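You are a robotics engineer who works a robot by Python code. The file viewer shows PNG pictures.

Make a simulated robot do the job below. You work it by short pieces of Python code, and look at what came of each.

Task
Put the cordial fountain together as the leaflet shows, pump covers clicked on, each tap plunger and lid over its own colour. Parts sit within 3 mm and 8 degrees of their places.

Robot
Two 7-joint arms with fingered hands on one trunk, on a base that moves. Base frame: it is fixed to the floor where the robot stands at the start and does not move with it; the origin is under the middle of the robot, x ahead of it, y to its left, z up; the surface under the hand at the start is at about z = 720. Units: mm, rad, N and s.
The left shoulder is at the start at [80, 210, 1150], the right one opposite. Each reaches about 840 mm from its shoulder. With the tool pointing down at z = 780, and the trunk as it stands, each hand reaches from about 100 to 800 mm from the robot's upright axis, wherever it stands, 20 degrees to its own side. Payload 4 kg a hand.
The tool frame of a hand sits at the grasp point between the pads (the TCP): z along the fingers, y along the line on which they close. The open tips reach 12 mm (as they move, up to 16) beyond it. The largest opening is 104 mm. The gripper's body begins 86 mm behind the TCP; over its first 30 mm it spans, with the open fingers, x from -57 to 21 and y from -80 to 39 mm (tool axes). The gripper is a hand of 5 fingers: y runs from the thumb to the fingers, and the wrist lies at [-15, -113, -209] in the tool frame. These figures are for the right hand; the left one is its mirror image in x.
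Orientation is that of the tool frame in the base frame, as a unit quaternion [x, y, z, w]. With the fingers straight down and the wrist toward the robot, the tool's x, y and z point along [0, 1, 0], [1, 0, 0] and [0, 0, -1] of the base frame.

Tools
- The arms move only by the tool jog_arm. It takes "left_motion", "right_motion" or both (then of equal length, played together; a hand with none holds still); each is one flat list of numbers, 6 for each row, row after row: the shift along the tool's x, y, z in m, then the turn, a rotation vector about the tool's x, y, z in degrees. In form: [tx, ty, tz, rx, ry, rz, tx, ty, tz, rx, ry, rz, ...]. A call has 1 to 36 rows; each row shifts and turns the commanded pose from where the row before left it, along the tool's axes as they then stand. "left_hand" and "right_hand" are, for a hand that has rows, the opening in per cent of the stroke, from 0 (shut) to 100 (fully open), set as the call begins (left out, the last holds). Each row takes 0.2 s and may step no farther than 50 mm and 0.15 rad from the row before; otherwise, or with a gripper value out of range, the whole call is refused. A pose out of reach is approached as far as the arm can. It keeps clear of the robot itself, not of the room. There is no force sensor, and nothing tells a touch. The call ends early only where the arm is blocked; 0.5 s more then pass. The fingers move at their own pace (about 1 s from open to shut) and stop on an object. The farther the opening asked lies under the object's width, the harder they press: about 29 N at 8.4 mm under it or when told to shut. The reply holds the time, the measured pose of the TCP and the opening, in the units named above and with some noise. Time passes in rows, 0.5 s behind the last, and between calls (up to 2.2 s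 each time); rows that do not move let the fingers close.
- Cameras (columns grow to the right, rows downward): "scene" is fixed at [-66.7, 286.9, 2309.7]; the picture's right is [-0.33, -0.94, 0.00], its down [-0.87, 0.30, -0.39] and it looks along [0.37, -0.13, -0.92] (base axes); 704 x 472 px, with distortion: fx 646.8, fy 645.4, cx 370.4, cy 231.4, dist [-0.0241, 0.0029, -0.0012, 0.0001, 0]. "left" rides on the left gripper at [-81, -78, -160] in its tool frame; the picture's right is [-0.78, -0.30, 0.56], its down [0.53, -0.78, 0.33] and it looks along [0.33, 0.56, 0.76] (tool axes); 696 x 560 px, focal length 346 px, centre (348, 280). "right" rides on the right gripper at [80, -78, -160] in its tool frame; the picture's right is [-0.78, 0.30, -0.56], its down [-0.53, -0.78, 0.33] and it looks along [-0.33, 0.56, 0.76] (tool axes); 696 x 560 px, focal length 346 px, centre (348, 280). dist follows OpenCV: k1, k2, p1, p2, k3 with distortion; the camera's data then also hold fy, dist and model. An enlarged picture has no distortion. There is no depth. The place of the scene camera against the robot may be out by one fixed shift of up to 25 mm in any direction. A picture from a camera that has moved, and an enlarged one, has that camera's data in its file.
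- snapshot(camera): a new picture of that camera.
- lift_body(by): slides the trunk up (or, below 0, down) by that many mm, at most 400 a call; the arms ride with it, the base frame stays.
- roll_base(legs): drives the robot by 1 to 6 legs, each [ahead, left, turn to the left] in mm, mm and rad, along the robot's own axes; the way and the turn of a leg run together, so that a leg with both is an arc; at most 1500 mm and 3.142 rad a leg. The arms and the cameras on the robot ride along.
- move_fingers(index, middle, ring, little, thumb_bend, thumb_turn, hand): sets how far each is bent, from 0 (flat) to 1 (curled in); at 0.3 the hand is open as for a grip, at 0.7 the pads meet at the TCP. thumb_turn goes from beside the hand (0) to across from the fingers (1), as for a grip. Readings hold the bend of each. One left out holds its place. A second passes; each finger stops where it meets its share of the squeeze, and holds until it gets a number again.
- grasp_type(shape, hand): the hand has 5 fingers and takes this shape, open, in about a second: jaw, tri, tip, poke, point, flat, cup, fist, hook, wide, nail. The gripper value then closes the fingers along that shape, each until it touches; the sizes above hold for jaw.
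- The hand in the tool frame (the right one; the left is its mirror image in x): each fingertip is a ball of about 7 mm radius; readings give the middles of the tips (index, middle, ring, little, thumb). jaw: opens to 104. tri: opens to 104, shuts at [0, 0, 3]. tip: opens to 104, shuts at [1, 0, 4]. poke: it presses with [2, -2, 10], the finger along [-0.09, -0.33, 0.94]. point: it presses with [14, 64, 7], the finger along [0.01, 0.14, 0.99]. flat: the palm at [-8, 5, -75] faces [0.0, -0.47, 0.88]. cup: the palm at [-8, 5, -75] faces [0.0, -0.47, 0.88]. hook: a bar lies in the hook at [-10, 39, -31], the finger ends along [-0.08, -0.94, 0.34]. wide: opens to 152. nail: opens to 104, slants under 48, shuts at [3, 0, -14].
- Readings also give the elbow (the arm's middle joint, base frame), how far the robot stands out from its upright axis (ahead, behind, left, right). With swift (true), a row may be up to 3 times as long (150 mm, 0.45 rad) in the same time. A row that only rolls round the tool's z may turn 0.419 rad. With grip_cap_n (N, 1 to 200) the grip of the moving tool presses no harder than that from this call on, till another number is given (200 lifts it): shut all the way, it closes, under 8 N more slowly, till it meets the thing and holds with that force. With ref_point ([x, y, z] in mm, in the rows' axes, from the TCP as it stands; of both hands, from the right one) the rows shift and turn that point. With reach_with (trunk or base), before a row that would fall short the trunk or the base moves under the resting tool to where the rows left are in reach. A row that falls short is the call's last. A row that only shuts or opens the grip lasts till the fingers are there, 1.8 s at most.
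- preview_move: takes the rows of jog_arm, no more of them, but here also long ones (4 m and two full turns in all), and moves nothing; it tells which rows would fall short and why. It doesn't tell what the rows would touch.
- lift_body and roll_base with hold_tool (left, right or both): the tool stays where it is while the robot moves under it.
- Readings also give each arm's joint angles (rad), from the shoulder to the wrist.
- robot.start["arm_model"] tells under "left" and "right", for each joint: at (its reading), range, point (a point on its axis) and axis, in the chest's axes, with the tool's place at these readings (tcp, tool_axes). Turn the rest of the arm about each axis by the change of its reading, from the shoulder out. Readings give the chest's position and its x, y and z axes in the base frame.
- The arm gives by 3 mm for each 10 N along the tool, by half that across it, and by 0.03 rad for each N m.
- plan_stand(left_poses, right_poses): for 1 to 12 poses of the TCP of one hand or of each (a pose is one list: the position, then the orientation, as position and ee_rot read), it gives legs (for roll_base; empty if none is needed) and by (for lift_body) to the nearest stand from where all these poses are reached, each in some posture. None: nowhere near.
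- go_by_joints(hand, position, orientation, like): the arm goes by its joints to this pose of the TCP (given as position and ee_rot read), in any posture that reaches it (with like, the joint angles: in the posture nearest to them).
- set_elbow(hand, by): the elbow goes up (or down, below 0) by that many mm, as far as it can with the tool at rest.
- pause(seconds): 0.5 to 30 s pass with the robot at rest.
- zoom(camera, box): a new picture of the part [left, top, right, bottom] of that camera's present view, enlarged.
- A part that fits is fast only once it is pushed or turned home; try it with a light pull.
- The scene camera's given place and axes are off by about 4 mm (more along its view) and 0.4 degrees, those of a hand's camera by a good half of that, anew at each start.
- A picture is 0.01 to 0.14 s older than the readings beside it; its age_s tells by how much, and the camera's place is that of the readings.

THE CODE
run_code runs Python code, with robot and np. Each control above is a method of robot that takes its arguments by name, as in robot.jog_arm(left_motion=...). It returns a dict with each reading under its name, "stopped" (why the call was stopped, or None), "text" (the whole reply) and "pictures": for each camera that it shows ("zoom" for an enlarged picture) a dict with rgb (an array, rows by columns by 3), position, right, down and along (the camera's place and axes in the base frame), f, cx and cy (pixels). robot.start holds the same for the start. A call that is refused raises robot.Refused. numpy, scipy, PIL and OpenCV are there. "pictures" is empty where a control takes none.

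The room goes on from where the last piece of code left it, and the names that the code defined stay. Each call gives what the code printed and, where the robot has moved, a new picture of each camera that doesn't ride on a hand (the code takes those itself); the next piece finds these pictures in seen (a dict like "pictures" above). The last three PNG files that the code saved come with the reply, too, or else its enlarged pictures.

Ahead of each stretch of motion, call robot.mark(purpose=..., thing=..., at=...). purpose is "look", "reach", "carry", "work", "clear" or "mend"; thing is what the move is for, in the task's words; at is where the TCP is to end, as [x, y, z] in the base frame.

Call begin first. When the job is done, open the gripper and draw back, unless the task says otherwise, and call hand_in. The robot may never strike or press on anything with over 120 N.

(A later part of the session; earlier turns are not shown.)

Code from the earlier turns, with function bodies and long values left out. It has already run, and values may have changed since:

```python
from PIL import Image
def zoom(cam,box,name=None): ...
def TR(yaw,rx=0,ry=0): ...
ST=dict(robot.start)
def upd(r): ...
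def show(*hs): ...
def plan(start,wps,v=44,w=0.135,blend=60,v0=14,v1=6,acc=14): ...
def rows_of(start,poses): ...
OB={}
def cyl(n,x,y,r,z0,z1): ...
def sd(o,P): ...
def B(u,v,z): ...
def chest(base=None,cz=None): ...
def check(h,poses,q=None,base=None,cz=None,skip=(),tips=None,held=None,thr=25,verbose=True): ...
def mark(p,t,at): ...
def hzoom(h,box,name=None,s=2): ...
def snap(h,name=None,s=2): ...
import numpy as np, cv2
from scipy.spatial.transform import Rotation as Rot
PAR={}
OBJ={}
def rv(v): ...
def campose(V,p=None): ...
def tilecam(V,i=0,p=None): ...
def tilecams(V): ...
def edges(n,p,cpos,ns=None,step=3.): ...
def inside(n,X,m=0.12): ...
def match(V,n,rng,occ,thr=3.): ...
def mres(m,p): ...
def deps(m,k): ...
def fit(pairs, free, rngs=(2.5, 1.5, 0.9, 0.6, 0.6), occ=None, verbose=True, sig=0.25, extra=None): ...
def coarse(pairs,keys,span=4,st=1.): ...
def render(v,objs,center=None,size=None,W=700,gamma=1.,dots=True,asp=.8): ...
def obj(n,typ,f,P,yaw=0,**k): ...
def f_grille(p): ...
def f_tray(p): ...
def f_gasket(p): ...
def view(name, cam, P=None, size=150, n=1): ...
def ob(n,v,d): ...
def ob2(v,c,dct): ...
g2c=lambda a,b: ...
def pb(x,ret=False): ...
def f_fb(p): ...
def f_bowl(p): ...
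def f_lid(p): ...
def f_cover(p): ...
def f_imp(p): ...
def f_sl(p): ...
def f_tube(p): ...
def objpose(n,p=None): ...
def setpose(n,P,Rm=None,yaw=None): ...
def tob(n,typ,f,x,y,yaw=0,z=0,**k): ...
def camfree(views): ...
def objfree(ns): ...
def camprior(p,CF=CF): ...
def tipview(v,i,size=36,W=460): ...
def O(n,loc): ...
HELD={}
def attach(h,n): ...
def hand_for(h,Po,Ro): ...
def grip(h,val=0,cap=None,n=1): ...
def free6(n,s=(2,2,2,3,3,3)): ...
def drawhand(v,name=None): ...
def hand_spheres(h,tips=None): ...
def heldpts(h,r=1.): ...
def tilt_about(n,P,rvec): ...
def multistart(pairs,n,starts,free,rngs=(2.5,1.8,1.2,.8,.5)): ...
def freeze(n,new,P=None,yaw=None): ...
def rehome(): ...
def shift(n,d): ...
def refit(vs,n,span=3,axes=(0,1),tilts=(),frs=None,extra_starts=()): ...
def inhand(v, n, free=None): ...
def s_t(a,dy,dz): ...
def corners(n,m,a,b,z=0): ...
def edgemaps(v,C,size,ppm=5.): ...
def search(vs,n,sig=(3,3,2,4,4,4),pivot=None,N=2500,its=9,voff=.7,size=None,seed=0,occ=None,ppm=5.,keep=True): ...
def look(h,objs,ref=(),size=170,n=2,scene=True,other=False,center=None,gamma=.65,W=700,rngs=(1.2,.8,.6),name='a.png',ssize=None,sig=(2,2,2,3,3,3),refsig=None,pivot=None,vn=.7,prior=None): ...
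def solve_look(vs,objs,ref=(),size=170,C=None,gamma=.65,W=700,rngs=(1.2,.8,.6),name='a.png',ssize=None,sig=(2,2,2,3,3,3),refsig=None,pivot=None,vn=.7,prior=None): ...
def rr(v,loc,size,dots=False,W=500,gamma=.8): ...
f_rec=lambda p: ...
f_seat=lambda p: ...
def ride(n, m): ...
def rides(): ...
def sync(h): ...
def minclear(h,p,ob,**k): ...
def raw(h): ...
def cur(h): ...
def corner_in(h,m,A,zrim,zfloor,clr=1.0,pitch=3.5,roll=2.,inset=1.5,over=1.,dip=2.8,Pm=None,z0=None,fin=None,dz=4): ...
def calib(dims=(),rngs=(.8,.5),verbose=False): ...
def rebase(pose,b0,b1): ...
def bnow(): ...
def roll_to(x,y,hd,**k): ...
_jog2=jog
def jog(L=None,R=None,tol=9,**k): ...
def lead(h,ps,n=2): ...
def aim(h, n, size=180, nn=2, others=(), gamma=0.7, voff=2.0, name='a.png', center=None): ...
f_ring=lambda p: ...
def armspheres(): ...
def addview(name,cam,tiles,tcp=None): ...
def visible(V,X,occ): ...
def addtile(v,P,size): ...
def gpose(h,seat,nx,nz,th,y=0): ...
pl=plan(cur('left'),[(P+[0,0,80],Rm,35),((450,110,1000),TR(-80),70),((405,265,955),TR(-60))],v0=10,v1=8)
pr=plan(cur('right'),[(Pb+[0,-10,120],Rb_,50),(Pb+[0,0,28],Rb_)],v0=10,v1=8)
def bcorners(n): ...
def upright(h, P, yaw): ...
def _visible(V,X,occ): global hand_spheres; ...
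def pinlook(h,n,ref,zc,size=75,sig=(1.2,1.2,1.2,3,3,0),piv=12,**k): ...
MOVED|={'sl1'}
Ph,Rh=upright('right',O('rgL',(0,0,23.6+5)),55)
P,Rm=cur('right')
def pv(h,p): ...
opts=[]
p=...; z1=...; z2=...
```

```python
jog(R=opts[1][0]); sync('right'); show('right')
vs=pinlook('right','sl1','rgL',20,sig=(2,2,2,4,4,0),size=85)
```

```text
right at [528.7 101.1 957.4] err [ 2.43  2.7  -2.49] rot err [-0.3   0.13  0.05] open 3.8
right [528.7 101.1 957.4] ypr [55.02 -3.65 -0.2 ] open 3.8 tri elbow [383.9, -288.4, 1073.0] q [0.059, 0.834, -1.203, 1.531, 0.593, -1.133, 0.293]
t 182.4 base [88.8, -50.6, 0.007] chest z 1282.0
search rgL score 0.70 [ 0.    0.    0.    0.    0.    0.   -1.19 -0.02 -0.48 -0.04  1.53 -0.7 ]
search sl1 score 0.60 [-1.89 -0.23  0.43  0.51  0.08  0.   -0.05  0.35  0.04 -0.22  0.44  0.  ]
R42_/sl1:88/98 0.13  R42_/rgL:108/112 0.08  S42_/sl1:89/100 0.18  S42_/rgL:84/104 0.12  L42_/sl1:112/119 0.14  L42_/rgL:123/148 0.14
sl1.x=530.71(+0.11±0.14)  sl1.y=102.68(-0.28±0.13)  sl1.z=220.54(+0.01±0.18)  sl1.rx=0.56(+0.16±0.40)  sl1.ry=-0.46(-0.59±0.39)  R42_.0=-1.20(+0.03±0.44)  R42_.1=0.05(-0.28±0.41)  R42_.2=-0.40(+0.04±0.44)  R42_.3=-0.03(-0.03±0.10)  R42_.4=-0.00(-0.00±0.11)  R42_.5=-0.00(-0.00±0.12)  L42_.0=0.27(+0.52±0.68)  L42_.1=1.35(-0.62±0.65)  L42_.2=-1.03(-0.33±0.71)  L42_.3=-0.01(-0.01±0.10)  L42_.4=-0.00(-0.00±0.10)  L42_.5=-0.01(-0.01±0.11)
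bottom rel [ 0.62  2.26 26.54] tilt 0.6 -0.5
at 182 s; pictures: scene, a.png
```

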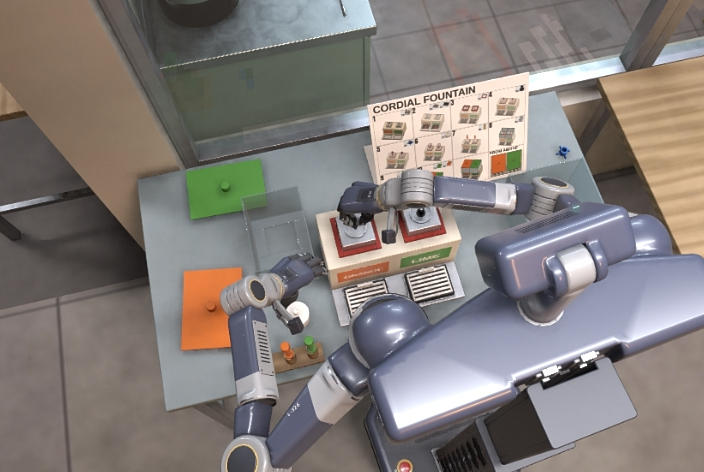

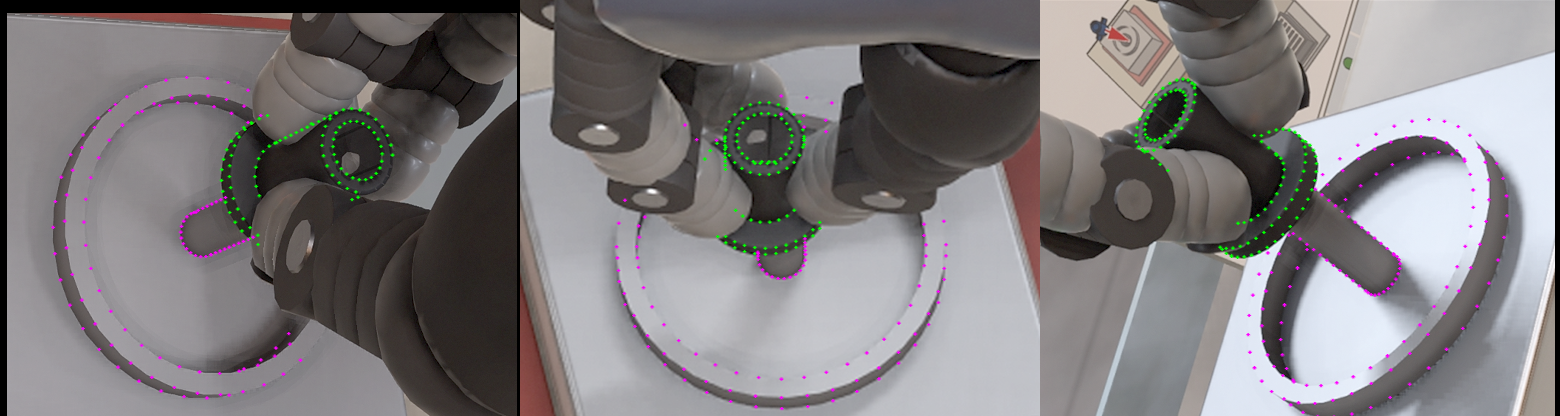

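```python
import inspect
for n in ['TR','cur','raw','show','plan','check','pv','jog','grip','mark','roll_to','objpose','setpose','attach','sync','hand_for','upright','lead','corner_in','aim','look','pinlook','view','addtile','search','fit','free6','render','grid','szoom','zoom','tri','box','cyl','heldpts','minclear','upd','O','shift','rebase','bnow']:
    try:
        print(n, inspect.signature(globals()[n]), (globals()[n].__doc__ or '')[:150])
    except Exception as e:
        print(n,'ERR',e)
show()
print(HELD.keys())
print(list(OB.keys()) if isinstance(OB,dict) else len(OB))
print(list(OBJ.keys()))
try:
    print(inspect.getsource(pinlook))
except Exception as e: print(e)
```

```text
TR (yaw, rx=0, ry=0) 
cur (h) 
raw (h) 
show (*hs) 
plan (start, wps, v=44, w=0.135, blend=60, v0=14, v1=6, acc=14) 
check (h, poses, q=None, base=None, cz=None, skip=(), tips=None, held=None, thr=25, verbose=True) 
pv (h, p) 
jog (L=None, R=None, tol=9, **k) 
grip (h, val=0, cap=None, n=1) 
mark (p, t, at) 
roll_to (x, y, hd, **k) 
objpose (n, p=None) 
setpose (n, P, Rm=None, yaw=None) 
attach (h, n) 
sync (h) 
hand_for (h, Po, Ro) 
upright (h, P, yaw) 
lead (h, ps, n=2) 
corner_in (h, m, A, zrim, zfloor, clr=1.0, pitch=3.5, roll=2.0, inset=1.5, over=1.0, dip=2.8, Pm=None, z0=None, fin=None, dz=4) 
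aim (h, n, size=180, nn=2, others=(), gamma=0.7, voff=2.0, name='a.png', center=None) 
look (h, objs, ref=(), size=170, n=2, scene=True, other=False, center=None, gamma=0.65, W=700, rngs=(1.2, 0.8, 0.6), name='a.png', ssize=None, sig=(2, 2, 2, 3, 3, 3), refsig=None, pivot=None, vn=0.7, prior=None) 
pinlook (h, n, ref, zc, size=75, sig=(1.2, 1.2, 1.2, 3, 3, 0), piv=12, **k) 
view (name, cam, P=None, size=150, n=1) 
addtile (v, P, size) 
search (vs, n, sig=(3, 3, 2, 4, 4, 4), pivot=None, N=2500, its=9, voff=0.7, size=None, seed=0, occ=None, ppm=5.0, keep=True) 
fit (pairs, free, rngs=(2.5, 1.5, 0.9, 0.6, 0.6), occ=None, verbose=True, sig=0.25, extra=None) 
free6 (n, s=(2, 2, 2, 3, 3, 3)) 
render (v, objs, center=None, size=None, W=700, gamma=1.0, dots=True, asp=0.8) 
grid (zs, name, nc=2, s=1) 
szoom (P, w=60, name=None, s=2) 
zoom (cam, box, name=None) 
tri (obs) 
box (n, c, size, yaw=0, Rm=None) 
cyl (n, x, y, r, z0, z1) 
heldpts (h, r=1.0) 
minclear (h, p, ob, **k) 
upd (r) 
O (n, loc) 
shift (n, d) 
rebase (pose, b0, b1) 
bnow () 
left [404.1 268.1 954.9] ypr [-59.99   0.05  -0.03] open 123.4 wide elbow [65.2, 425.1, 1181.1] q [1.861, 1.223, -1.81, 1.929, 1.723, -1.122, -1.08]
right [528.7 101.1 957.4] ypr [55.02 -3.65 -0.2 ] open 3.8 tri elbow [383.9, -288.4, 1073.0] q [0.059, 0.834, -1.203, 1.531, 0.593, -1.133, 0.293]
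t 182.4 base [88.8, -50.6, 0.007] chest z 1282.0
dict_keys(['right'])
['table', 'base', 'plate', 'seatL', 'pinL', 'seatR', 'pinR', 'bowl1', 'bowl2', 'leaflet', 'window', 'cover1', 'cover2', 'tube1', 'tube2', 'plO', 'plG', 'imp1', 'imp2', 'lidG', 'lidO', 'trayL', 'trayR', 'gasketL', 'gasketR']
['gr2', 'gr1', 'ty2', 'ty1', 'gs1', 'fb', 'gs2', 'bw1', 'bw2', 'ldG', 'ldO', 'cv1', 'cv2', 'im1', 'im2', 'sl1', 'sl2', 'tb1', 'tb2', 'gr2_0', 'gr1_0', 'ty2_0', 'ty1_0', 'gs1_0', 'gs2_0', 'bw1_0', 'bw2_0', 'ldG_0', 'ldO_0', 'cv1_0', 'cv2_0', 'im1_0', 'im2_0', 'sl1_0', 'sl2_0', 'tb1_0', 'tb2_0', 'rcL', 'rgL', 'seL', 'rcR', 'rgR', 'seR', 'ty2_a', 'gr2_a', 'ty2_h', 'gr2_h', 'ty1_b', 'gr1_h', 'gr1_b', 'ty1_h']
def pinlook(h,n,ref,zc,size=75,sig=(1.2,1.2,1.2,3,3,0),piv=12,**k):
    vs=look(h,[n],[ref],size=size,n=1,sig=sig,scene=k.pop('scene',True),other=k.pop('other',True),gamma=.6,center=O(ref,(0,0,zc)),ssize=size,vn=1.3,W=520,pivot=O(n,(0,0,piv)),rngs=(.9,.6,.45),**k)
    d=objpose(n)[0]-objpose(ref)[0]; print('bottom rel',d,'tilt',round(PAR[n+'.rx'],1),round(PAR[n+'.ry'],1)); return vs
at 182 s; pictures: none, as the robot has not moved
```

```python
attach('right','sl1')
P,Rm=cur('right'); d=objpose('sl1')[0]-objpose('rgL')[0]; print(d)
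rows=[(P+np.array([-d[0],-d[1],z-d[2]]),Rm) for z in (26.5,25.5,24,22.5,20.5,18,15)]
mark('carry','sleeve',rows[-1][0]-[0,0,14.6])
jog(R=rows)
sync('right')
vs=pinlook('right','sl1','rgL',22)
```

```text
[ 0.62  2.26 26.54]
right at [528.5  97.6 946.7] err [ 0.42 -1.24  0.84] rot err [0. 0. 0.] open 3.8
search rgL score 0.63 [ 0.    0.    0.    0.    0.    0.   -0.44 -0.81  0.45  0.35  1.28 -1.23]
search sl1 score 0.58 [ 0.11  0.97 -0.64  0.58  0.68  0.    0.16  0.18  0.14  0.03 -0.02  0.35]
R43_/sl1:89/97 0.13  R43_/rgL:75/81 0.08  S43_/sl1:86/94 0.17  S43_/rgL:81/92 0.17  L43_/sl1:112/121 0.16  L43_/rgL:94/112 0.15
sl1.x=530.62(+0.15±0.13)  sl1.y=100.20(-0.07±0.13)  sl1.z=208.87(-0.32±0.17)  sl1.rx=1.17(+0.06±0.40)  sl1.ry=0.04(-0.20±0.40)  R43_.0=-0.46(-0.19±0.45)  R43_.1=-0.81(-0.18±0.41)  R43_.2=0.60(+0.01±0.49)  R43_.3=-0.01(-0.01±0.11)  R43_.4=0.01(+0.01±0.11)  R43_.5=-0.00(-0.00±0.12)  L43_.0=0.44(+0.06±0.71)  L43_.1=1.23(-0.03±0.69)  L43_.2=-1.16(-0.28±0.74)  L43_.3=-0.01(-0.01±0.10)  L43_.4=0.01(+0.01±0.10)  L43_.5=0.00(+0.00±0.11)
bottom rel [ 0.53 -0.22 14.87] tilt 1.2 0.0
at 184 s; pictures: scene, a.png
```

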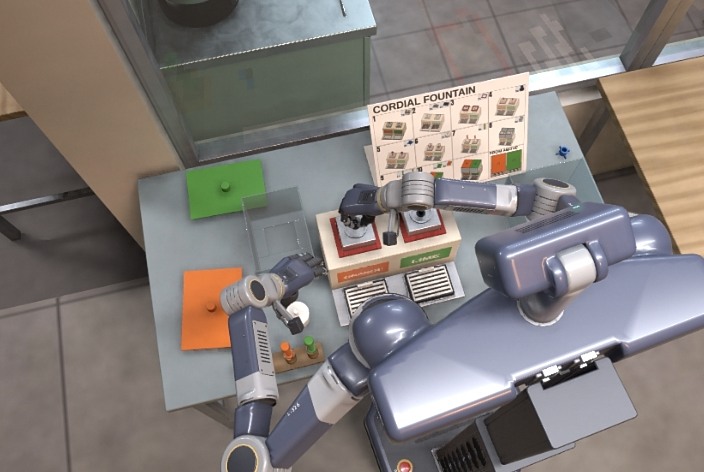

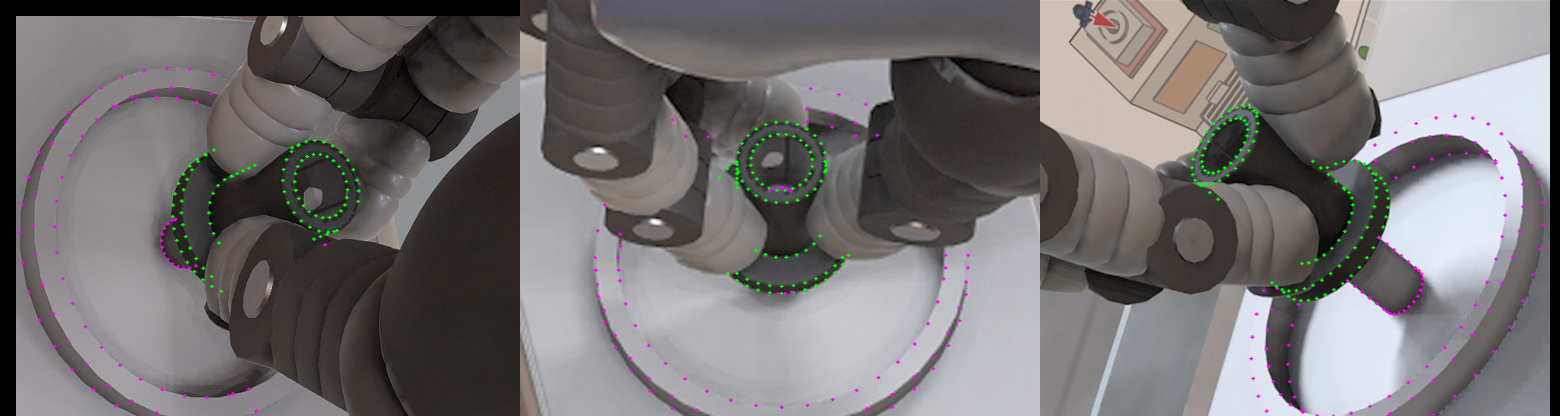

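```python
P,Rm=cur('right'); d=objpose('sl1')[0]-objpose('rgL')[0]; print(d,P)
rows=[(P+np.array([-d[0]*.7,-d[1]*.7,z-d[2]]),Rm) for z in (11,6,2.5,0.4)]
jog(R=rows)
sync('right')
grip('right',27)
del HELD['right']
setpose('sl1',objpose('rgL')[0],yaw=0)
vs=look('right',['sl1'],['rgL'],size=75,n=1,other=True,gamma=.6,center=O('rgL',(0,0,12)),ssize=75,vn=1.3,W=520,rngs=(.9,.6,.45),sig=(1,1,1.5,2,2,0))
print(objpose('sl1')[0]-objpose('rgL')[0])
print(cur('right'))
```

```text
[ 0.53 -0.22 14.87] [528.5  97.6 946.7]
right at [528.2  98.3 930.9] err [ 0.07  0.55 -1.33] rot err [0. 0. 0.] open 2.8
right open 29.0 tips [[8.7, 21.4, 3.6], [-9.0, 21.3, 3.8], [-25.0, -6.3, -56.2], [-35.5, -8.2, -62.0], [0.1, -19.4, 1.9]] at [528.4  98.4 933. ]
search rgL score 0.55 [ 0.    0.    0.    0.    0.    0.   -0.82 -1.28 -1.18  0.68  0.91 -1.41]
search sl1 score 0.72 [-0.16 -0.39  0.08  0.22 -0.09  0.    0.18 -0.01  0.09  0.07  0.14  0.02]
R44_/sl1:125/125 0.11  R44_/rgL:88/100 0.16  S44_/sl1:139/143 0.15  S44_/rgL:78/99 0.19  L44_/sl1:135/135 0.13  L44_/rgL:99/113 0.18
sl1.x=530.00(+0.06±0.12)  sl1.y=100.01(-0.02±0.08)  sl1.z=193.88(-0.20±0.15)  sl1.rx=0.14(-0.07±0.27)  sl1.ry=-0.18(-0.09±0.33)  R44_.0=-0.82(-0.18±0.42)  R44_.1=-1.39(-0.10±0.39)  R44_.2=-0.96(+0.14±0.51)  R44_.3=0.01(+0.01±0.11)  R44_.4=0.00(+0.00±0.11)  R44_.5=-0.00(-0.00±0.12)  L44_.0=1.03(+0.28±0.70)  L44_.1=0.75(-0.30±0.68)  L44_.2=-1.64(-0.25±0.72)  L44_.3=0.01(+0.01±0.11)  L44_.4=0.01(+0.01±0.10)  L44_.5=-0.00(-0.00±0.11)
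[-0.1  -0.41 -0.12]
(array([528.4,  98.4, 933. ]), array([[-0.82,  0.57,  0.04],
       [ 0.57,  0.82,  0.05],
       [-0.  ,  0.06, -1.  ]]))
at 187 s; pictures: scene, a.png
```

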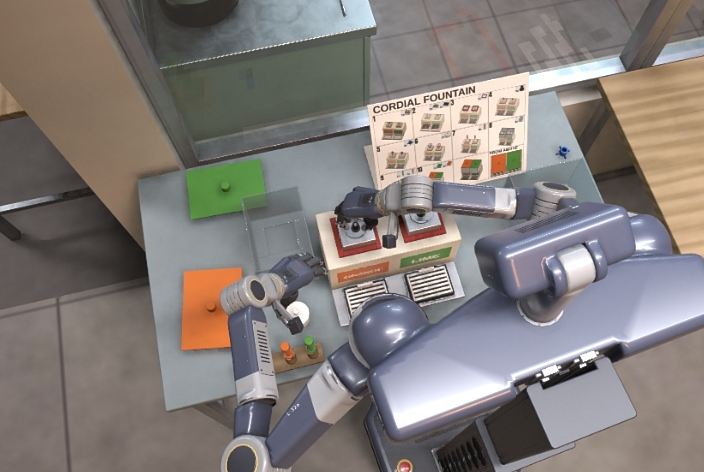

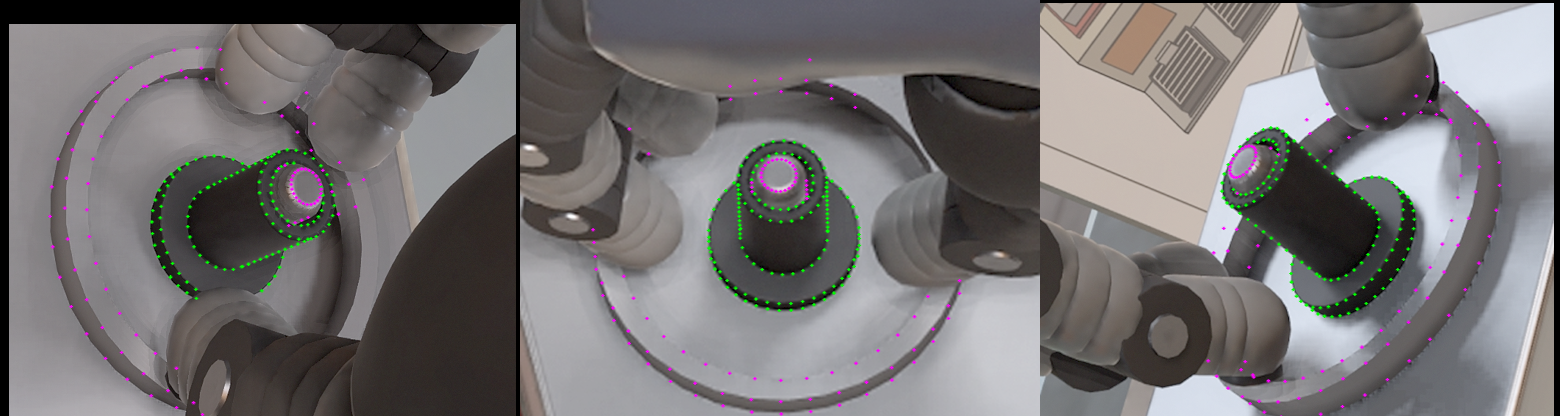

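```python
for n in ['im1','im2']:
    print(n,objpose(n)[0],{k:v for k,v in PAR.items() if k.startswith(n+'.') })
print({k:v for k,v in PAR.items() if k.startswith('im.') or k.startswith('cv.') or k.startswith('tb.')})
```

```text
im1 [306.   189.14 719.04] {'im1.x': 305.99875744291654, 'im1.y': 189.13863647481733, 'im1.z': 0.0, 'im1.yaw': 8.252775165392407, 'im1.rx': 0.0, 'im1.ry': 0.0}
im2 [ 638.06 -554.01  719.04] {'im2.x': 638.0554504354313, 'im2.y': -554.0076366218951, 'im2.z': 0.0, 'im2.yaw': -2.335243602377809, 'im2.rx': 0.0, 'im2.ry': 0.0}
{}
at 187 s; pictures: none, as the robot has not moved
```

```python
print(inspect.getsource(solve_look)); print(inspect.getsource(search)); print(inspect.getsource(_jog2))
print([ (k,round(v,2)) for k,v in PAR.items() if k[:2] in('im','cv','tb','sl') and '_0' not in k])
z1=zoom('scene',[365,70,535,184]); z2=zoom('scene',[543,138,585,166])
pl=robot.snapshot(camera='left')['pictures']['left']; pr=robot.snapshot(camera='right')['pictures']['right']
from PIL import Image
Image.fromarray(z1['rgb']).resize((1408,944),Image.LANCZOS).save('a.png'); Image.fromarray(z2['rgb']).save('b.png'); Image.fromarray(np.hstack([pl['rgb'],pr['rgb']])).save('c.png')
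```

```text
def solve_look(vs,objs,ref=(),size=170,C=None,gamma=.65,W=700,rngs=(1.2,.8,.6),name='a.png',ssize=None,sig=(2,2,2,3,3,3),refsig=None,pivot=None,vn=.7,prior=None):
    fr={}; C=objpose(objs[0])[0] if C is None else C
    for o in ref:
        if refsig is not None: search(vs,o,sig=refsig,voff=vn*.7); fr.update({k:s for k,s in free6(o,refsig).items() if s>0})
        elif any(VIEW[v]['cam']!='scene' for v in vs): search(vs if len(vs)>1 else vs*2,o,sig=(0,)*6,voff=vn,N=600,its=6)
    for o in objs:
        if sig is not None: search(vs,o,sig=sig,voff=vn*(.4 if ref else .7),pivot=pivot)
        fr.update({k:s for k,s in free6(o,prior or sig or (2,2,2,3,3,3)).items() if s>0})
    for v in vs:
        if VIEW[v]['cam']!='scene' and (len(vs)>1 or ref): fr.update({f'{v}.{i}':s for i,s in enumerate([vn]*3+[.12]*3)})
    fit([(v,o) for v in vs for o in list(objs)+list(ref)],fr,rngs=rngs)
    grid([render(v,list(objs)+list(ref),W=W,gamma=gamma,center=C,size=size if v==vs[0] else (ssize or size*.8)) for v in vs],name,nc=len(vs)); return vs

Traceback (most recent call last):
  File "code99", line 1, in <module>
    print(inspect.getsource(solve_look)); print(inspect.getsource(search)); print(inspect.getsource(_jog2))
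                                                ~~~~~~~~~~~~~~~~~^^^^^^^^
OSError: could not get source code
at 187 s; pictures: none, as the robot has not moved
```

```python
print([ (k,round(v,2)) for k,v in PAR.items() if k[:2] in('im','cv','tb','sl') and '_0' not in k])
z1=zoom('scene',[365,70,535,184]); z2=zoom('scene',[543,138,585,166])
pl=robot.snapshot(camera='left')['pictures']['left']; pr=robot.snapshot(camera='right')['pictures']['right']
from PIL import Image
Image.fromarray(z1['rgb']).resize((1408,944),Image.LANCZOS).save('a.png'); Image.fromarray(z2['rgb']).save('b.png'); Image.fromarray(np.hstack([pl['rgb'],pr['rgb']])).save('c.png')
```

```text
[('cv1.x', 426.38), ('cv1.y', 293.89), ('cv1.z', 0.0), ('cv1.yaw', 0), ('cv1.rx', 0.0), ('cv1.ry', 0.0), ('cv2.x', 663.35), ('cv2.y', 54.21), ('cv2.z', 0.0), ('cv2.yaw', 0), ('cv2.rx', 0.0), ('cv2.ry', 0.0), ('im1.x', 306.0), ('im1.y', 189.14), ('im1.z', 0.0), ('im1.yaw', 8.25), ('im1.rx', 0.0), ('im1.ry', 0.0), ('im2.x', 638.06), ('im2.y', -554.01), ('im2.z', 0.0), ('im2.yaw', -2.34), ('im2.rx', 0.0), ('im2.ry', 0.0), ('sl1.x', 530.0), ('sl1.y', 100.01), ('sl1.z', 193.88), ('sl1.yaw', 0.0), ('sl1.rx', 0.14), ('sl1.ry', -0.18), ('sl2.x', 515.48), ('sl2.y', -58.63), ('sl2.z', 194.0), ('sl2.yaw', 0), ('sl2.rx', 0.0), ('sl2.ry', 0.0), ('tb1.x', 337.19), ('tb1.y', 453.74), ('tb1.z', 6.0), ('tb1.yaw', 0), ('tb1.rx', 0.0), ('tb1.ry', 0.0), ('tb2.x', 332.15), ('tb2.y', 399.07), ('tb2.z', 6.0), ('tb2.yaw', 0), ('tb2.rx', 0.0), ('tb2.ry', 0.0)]
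at 187 s; pictures: a.png, b.png, c.png
```

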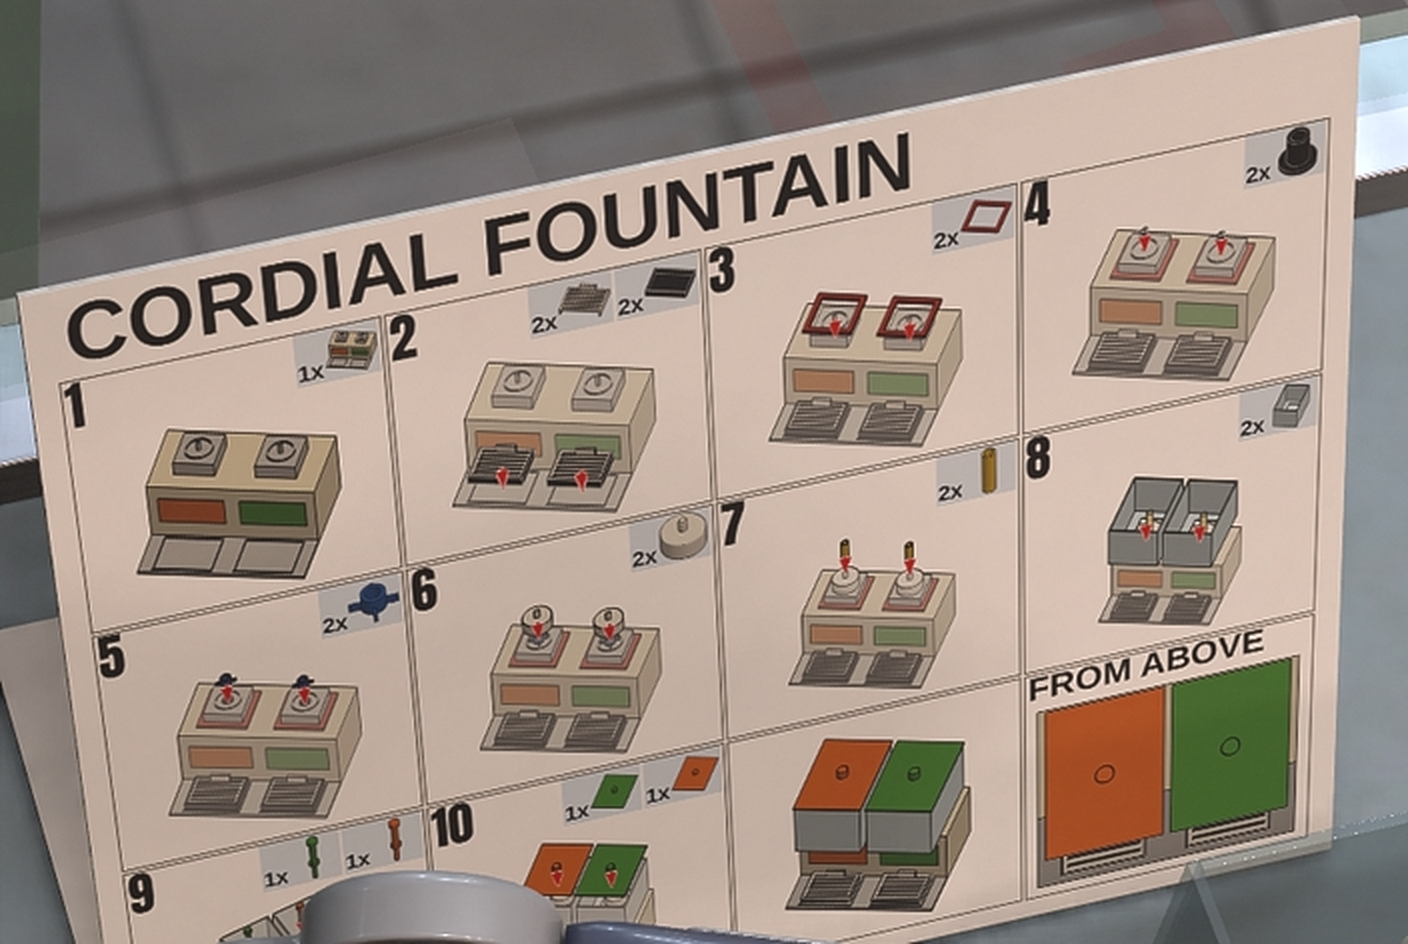

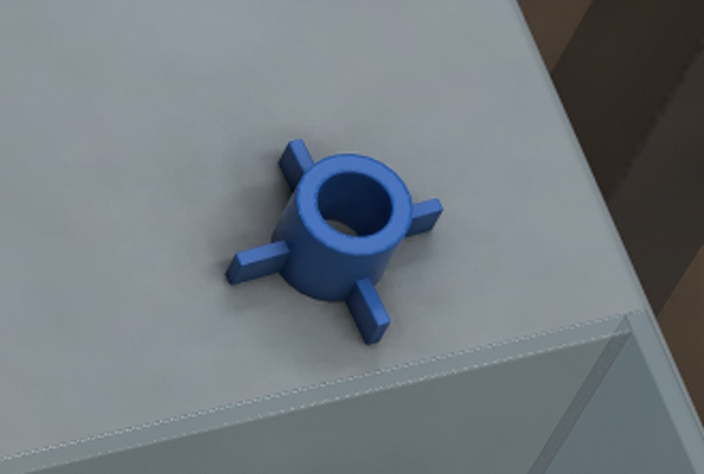

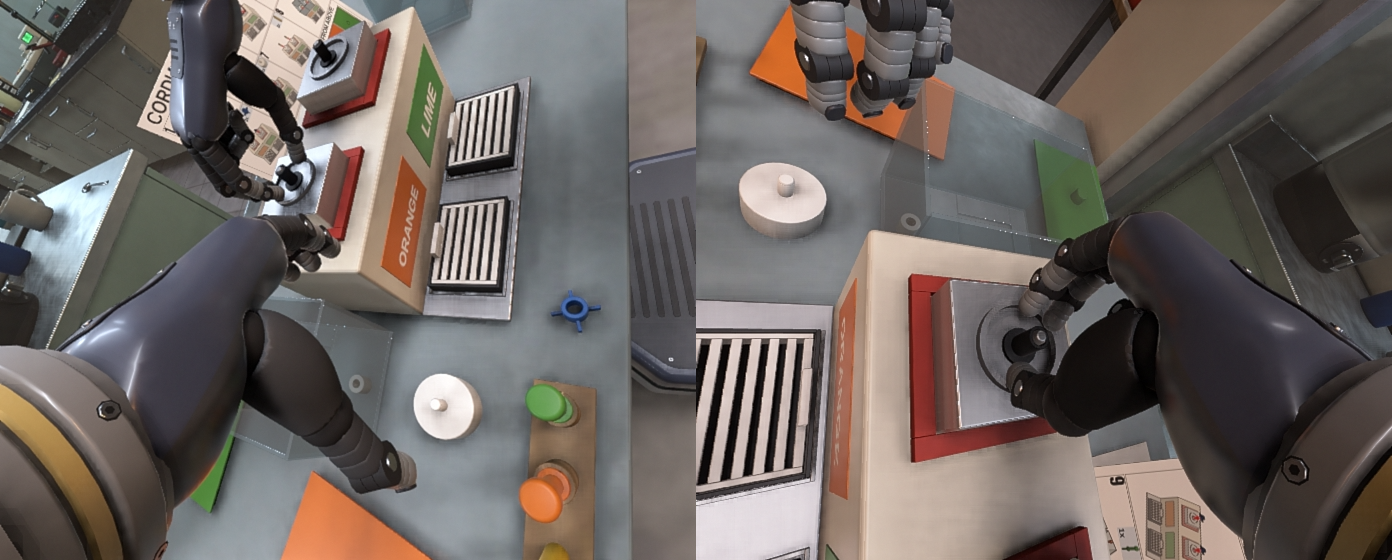

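```python
TZ=PAR['tz']
print(OB['bowl2'])
MOVED.add('sl1') if isinstance(MOVED,set) else MOVED.append('sl1')
PR,RR=cur('right'); PL,RL=cur('left')
i2=objpose('im2')[0]; i1=objpose('im1')[0]
tipsR=ST['right_fingertips']
for yaw in (42.7,-47.3):
    p=plan(cur('right'),[(PR+[0,0,60],RR,25),((520,-200,1010),TR(35),100),((i2[0],i2[1],960),TR(yaw),100),(i2+[0,0,70],TR(yaw)),(i2+[0,0,18],TR(yaw))])
    check('right',p,tips=tipsR,skip=('pinL','seatL','imp2')); print(pv('right',p))
for yaw in (-36.75,53.25,-126.75):
    p=plan(cur('left'),[((i1[0],i1[1],900),TR(yaw),100),(i1+[0,0,70],TR(yaw)),(i1+[0,0,18],TR(yaw))])
    check('left',p,tips=np.array(tipsR)*[-1,1,1],skip=('imp1',)); print(pv('left',p))
```

```text
('b', array([ 481.35, -414.85,  793.34]), array([102.2 ,  72.75,  74.3 ]), array([[ 0.08, -1.  ,  0.  ],
       [ 1.  ,  0.08,  0.  ],
       [ 0.  ,  0.  ,  1.  ]]))
right 25 rows; ik err 51.8 q_end [ 0.85  0.91 -0.61  0.25  1.24 -1.05 -1.76] elbow [ 311. -435. 1084.] near {'hand/table': (7.4, 24, 30), 'hand/bowl2': (19.8, 24, 3)}
right hand would fall short: row 22, 23, 24 (row 22: joint 4 at its end (1 is at the shoulder); short by 38.0 mm and 0.0 rad; the last pose is in reach with the trunk mov
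right 26 rows; ik err 0.1 q_end [ 0.88  0.7  -0.98  0.66  0.1  -0.67  0.86] elbow [ 275. -411. 1045.] near {'hand/bowl2': (4.4, 25, 2), 'hand/table': (7.4, 25, 30)}
every row is in reach
left 10 rows; ik err 62.2 q_end [ 1.84  1.01 -2.55  1.69  1.16 -0.37 -0.59] elbow [  82.  411. 1134.] near {'hand/plG': (16.6, 8, 8), 'hand/trayL': (17.4, 9, 26), 'hand/table': (7.4, 9, 30), 'hand/plate': (22.8, 9, 28)}
left hand would fall short: row 5, 6, 7, 8, 9 (row 5: joint 1, 3 at its end (1 is at the shoulder); short by 43.0 mm and 0.052 rad; another posture of the arm reaches the
left 21 rows; ik err 100.6 q_end [ 1.85  0.57 -2.55  1.77 -0.17 -1.44  1.72] elbow [ 105.  329. 1038.] near {'hand/table': (7.4, 20, 30)}
left hand would fall short: row 10, 11, 12, 13, 14, 15, 16, 17, 18, 19, 20 (row 10: joint 1, 3 at its end (1 is at the shoulder); short by 10.0 mm and 0.122 rad; another 
left 15 rows; ik err 0.0 q_end [ 1.5   0.89 -2.28  1.49  1.49 -1.19 -2.06] elbow [ 166.  404. 1102.] near {'hand/plG': (16.5, 14, 2), 'hand/table': (7.4, 14, 30)}
every row is in reach
at 187 s; pictures: scene
```

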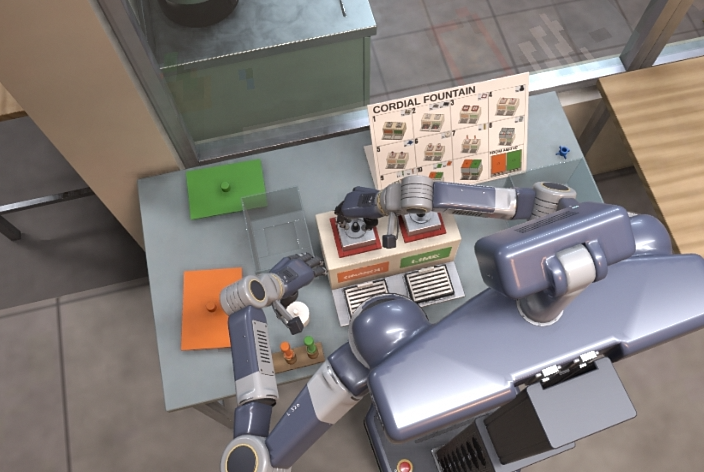

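```python
for yaw in (-30,-15,0):
    p=plan(cur('right'),[(PR+[0,0,60],RR,25),((520,-200,1010),TR(35),100),((i2[0],i2[1],960),TR(yaw),100),(i2+[0,0,70],TR(yaw)),(i2+[0,0,18],TR(yaw))])
    check('right',p,tips=tipsR,skip=('pinL','seatL','imp2')); print(pv('right',p))
for yaw in (-126.75,-110,-95):
    p=plan(cur('left'),[((i1[0],i1[1],900),TR(yaw),100),(i1+[0,0,70],TR(yaw)),(i1+[0,0,18],TR(yaw))])
    check('left',p,tips=np.array(tipsR)*[-1,1,1],skip=('imp1',),thr=40); print(pv('left',p))
```

```text
right 25 rows; ik err 0.0 q_end [ 0.96  0.71 -0.98  0.66  0.44 -0.55  0.28] elbow [ 264. -419. 1045.] near {'hand/bowl2': (-0.5, 24, 2), 'hand/table': (7.4, 24, 30)}
every row is in reach
right 25 rows; ik err 0.1 q_end [ 0.97  0.74 -0.95  0.58  0.87 -0.53 -0.35] elbow [ 267. -426. 1052.] near {'hand/bowl2': (6.5, 24, 2), 'hand/table': (7.4, 24, 30)}
every row is in reach
right 25 rows; ik err 0.1 q_end [ 0.91  0.81 -0.84  0.41  1.23 -0.63 -0.96] elbow [ 285. -430. 1064.] near {'hand/table': (7.4, 24, 30), 'hand/bowl2': (11.3, 24, 3)}
every row is in reach
left 15 rows; ik err 0.0 q_end [ 1.5   0.89 -2.28  1.49  1.49 -1.19 -2.06] elbow [ 166.  404. 1102.] near {'hand/plG': (16.5, 14, 2), 'hand/table': (7.4, 14, 30), 'hand/plO': (32.9, 14, 3), 'hand/trayL': (31.6, 14, 42), 'hand/plate': (39.9, 14, 50)}
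every row is in reach
left 13 rows; ik err 0.1 q_end [ 1.66  0.89 -2.32  1.52  1.5  -1.08 -1.93] elbow [ 127.  401. 1102.] near {'hand/plG': (-0.4, 12, 2), 'hand/table': (7.4, 12, 30), 'hand/trayL': (23.5, 12, 40)}
every row is in reach
left 11 rows; ik err 0.1 q_end [ 1.76  0.93 -2.4   1.56  1.56 -0.91 -1.8 ] elbow [ 103.  404. 1113.] near {'hand/plG': (-10.8, 10, 2), 'hand/table': (7.4, 10, 30), 'hand/trayL': (17.3, 10, 40), 'hand/plO': (32.0, 10, 1), 'hand/plate': (38.4, 10, 40)}
every row is in reach
at 187 s; pictures: scene
```

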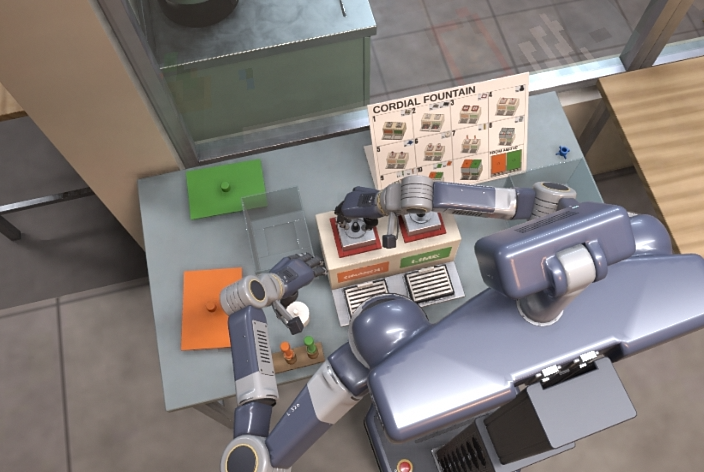

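```python
mark('reach','impellers',i2+[0,0,17.5])
upd(robot.grasp_type(shape='tri',hand='left'))
yR=-2.3; yL=-126.75
pR=plan(cur('right'),[(PR+[0,0,60],RR,25),((520,-200,1010),TR(30),100),((i2[0]+5,i2[1],940),TR(yR),100),(i2+[0,0,55],TR(yR))])
pL=plan(cur('left'),[((i1[0]+10,i1[1]+5,900),TR(yL),100),(i1+[0,0,55],TR(yL))],v=30,w=.1)
check('right',pR,tips=tipsR,skip=('pinL','seatL','imp2')); check('left',pL,tips=np.array(tipsR)*[-1,1,1],skip=('imp1',))
jog(L=pL,R=pR,lh=32,rh=31)
offR,vR=aim('right','im2',size=90,nn=1,name='a.png'); offL,vL=aim('left','im1',size=90,nn=1,name='b.png',voff=2.5)
print(offR,offL); show()
```

```text
right 23 rows; ik err 0.1 q_end [ 1.03  0.79 -0.93  0.65  1.05 -0.7  -0.69] elbow [ 262. -439. 1060.] near {}
left 17 rows; ik err 0.1 q_end [ 1.52  0.96 -2.26  1.62  1.5  -1.24 -1.99] elbow [ 160.  416. 1119.] near {}
left at [307.2 187.1 776.7] err [ 1.2  -2.04  2.66] rot err [-0.15  0.29  0.03] open 34.7
right at [ 632.5 -556.4  773.7] err [-5.56 -2.39 -0.34] rot err [ 0.16 -0.    0.19] open 32.0
search im2 score 0.81 [-0.7  -1.13 -0.28  0.    0.    0.  ]
R45_/im2:214/217 0.11
R45_.0=0.56(-0.13±0.41)  R45_.1=1.23(+0.11±0.41)  R45_.2=0.69(+0.41±0.61)  R45_.3=0.01(+0.01±0.09)  R45_.4=0.01(+0.01±0.09)  R45_.5=0.00(+0.00±0.09)
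search im1 score 0.82 [-1.44  0.22  0.26  0.    0.    0.  ]
L46_/im1:221/223 0.11
L46_.0=1.42(-0.01±0.38)  L46_.1=-0.29(-0.07±0.47)  L46_.2=-0.28(-0.02±0.64)  L46_.3=0.02(+0.02±0.09)  L46_.4=-0.00(-0.00±0.09)  L46_.5=0.01(+0.01±0.09)
[0.56 1.23 0.69] [ 1.42 -0.29 -0.28]
left [307.2 187.1 776.7] ypr [-126.74   -0.1    -0.05] open 34.7 tri elbow [157.8, 414.5, 1118.8] q [1.527, 0.962, -2.255, 1.621, 1.503, -1.241, -1.986]
right [ 632.5 -556.4  773.7] ypr [-2.23  0.    0.06] open 32.0 tri elbow [255.3, -440.0, 1055.6] q [1.047, 0.77, -0.913, 0.668, 1.037, -0.717, -0.702]
t 193.4 base [88.8, -50.6, 0.007] chest z 1280.8
at 193 s; pictures: scene, a.png, b.png
```

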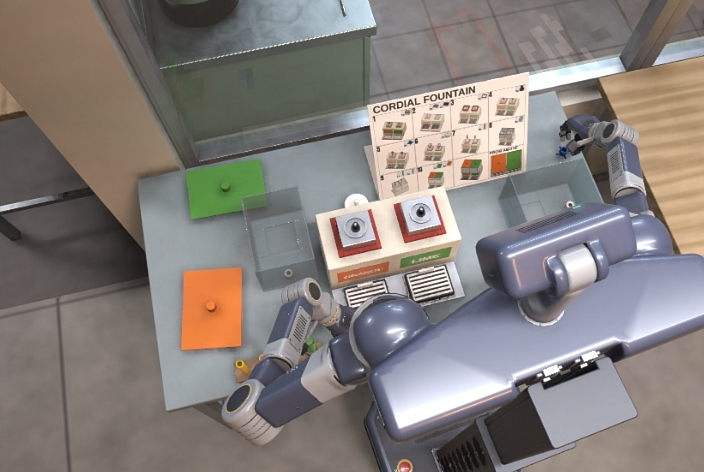

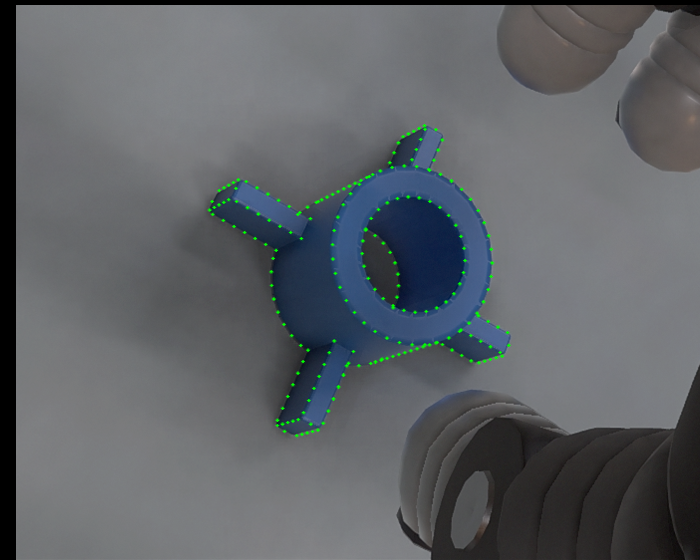

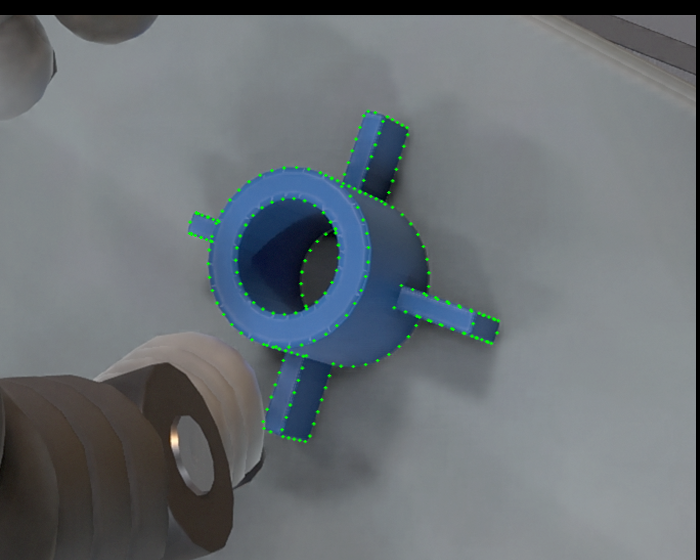

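```python
gR=i2+[0,0,17.6]-offR-TR(yR)@[0,1.5,0]; gL=i1+[0,0,17.7]-offL-TR(yL)@[0,1.5,0]
pR=plan(cur('right'),[(gR+[0,0,22],TR(yR),10),(gR,TR(yR))],v=14,v0=10,v1=4)
pL=plan(cur('left'),[(gL+[0,0,22],TR(yL),10),(gL,TR(yL))],v=14,v0=10,v1=4)
jog(L=pL,R=pR)
offR2,vR=aim('right','im2',size=80,nn=1,name='a.png'); offL2,vL=aim('left','im1',size=80,nn=1,name='b.png')
for h,o,i in(('right',offR2,i2),('left',offL2,i1)):
    P,Rm=cur(h); print(h,'part in tool',Rm.T@(i-(P+o)))
```

```text
left at [303.6 190.8 735.9] err [-1.87  0.17 -1.12] rot err [-0.05  0.1   0.01] open 34.7
right at [ 635.7 -555.3  734.8] err [-0.29 -0.12 -1.15] rot err [ 0.06 -0.    0.07] open 32.5
search im2 score 0.75 [ 0.28 -0.22  0.03  0.    0.    0.  ]
R47_/im2:160/168 0.10
R47_.0=-0.34(-0.05±0.40)  R47_.1=0.26(+0.04±0.41)  R47_.2=0.16(+0.19±0.61)  R47_.3=0.00(+0.00±0.09)  R47_.4=0.01(+0.01±0.09)  R47_.5=-0.00(-0.00±0.09)
search im1 score 0.78 [-2.79  0.29  0.01  0.    0.    0.  ]
L48_/im1:158/158 0.12
L48_.0=2.80(+0.01±0.34)  L48_.1=-0.19(+0.10±0.50)  L48_.2=0.19(+0.21±0.66)  L48_.3=0.00(+0.00±0.09)  L48_.4=-0.00(-0.00±0.09)  L48_.5=-0.01(-0.01±0.09)
right part in tool [ 1.13  2.65 15.91]
left part in tool [ 0.57  1.38 17.05]
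at 195 s; pictures: scene, a.png, b.png
```

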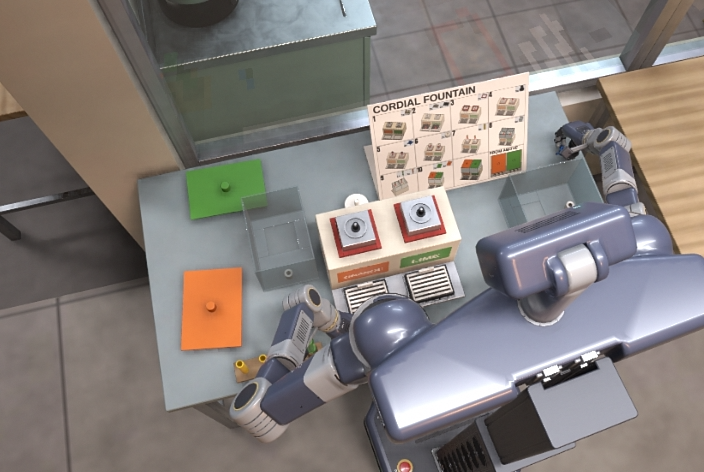

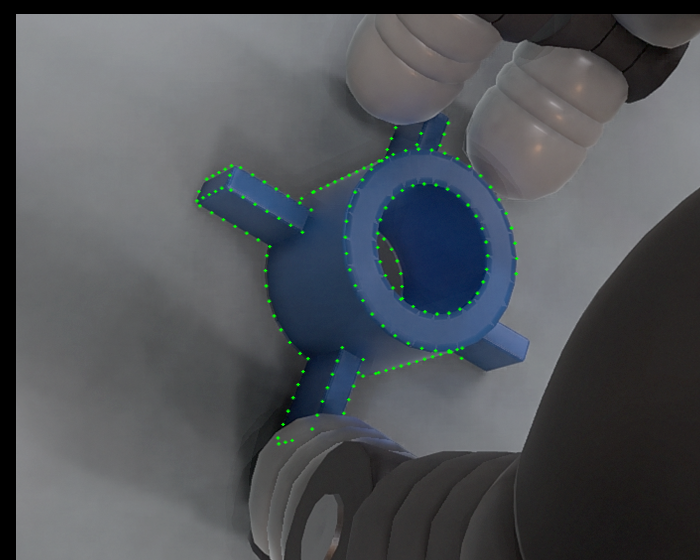

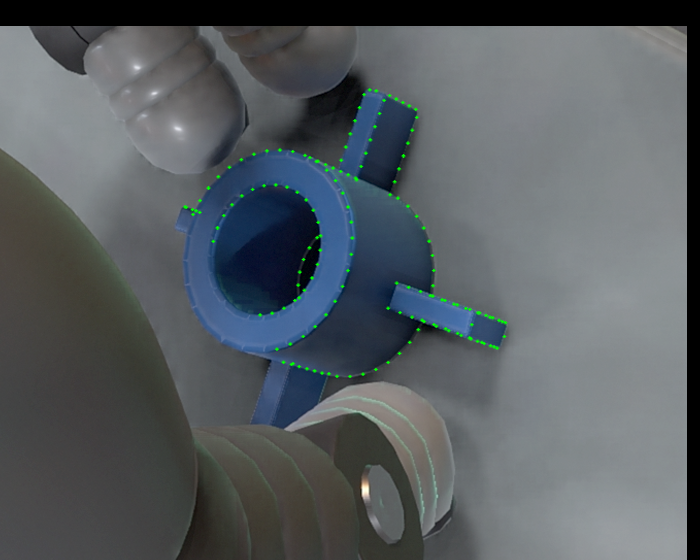

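```python
upd(robot.jog_arm(right_motion=[0.0004,0.0005,-0.0012,0,0,0]+[0.]*24,left_motion=[0.]*30,right_hand=0,left_hand=0,grip_cap_n=8))
show(); print(ST['right_fingertips'],ST['left_fingertips'])
for h,n in(('right','im2'),('left','im1')):
    vs=look(h,[n],size=80,n=1,scene=False,sig=(1.5,1.5,.7,3,3,5),name='a.png' if h=='right' else 'b.png')
    attach(h,n); print(h,HELD[h][1],Rot.from_matrix(HELD[h][2]@np.diag([1,-1,-1])).as_euler('xyz',degrees=True))
```

```text
left [304.6 191.2 736.8] ypr [-126.78   -0.1    -0.05] open 19.8 tri elbow [163.7, 405.2, 1101.3] q [1.517, 0.89, -2.285, 1.482, 1.485, -1.197, -2.075]
right [ 637.1 -554.6  738. ] ypr [-2.46  0.03  0.08] open 19.6 tri elbow [280.6, -431.6, 1058.4] q [0.935, 0.784, -0.846, 0.464, 1.147, -0.62, -0.852]
t 196.1 base [88.8, -50.6, 0.007] chest z 1280.8
[[8.1, 14.9, 3.8], [-8.9, 15.5, 3.5], [-24.8, -7.0, -62.1], [-35.9, -6.8, -66.8], [-0.1, -16.9, 1.7]] [[-8.3, 15.7, 3.8], [7.8, 15.0, 4.2], [24.6, -6.9, -58.6], [36.2, -7.9, -64.5], [0.2, -15.5, 1.8]]
search im2 score 0.65 [ 2.92 -1.73  0.98 -1.19 -3.81 -2.03]
R49_/im2:134/142 0.13
im2.x=641.10(+0.12±0.29)  im2.y=-555.54(+0.20±0.27)  im2.z=1.05(+0.07±0.53)  im2.rx=-0.74(+0.52±0.55)  im2.ry=-4.59(-0.80±0.58)  im2.yaw=-3.94(+0.43±0.56)
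right [-0.8   4.05 17.91] [-0.51  4.66 91.45]
search im1 score 0.66 [-1.6   0.43 -0.09  2.36 -2.09 -0.95]
L50_/im1:137/142 0.14
im1.x=304.44(+0.05±0.15)  im1.y=189.62(+0.05±0.42)  im1.z=-0.06(+0.03±0.57)  im1.rx=2.07(-0.27±0.56)  im1.ry=-2.28(-0.16±0.60)  im1.yaw=7.48(+0.18±0.49)
left [ 0.84  1.33 17.82] [  1.79   2.63 -44.22]
at 196 s; pictures: scene, a.png, b.png
```

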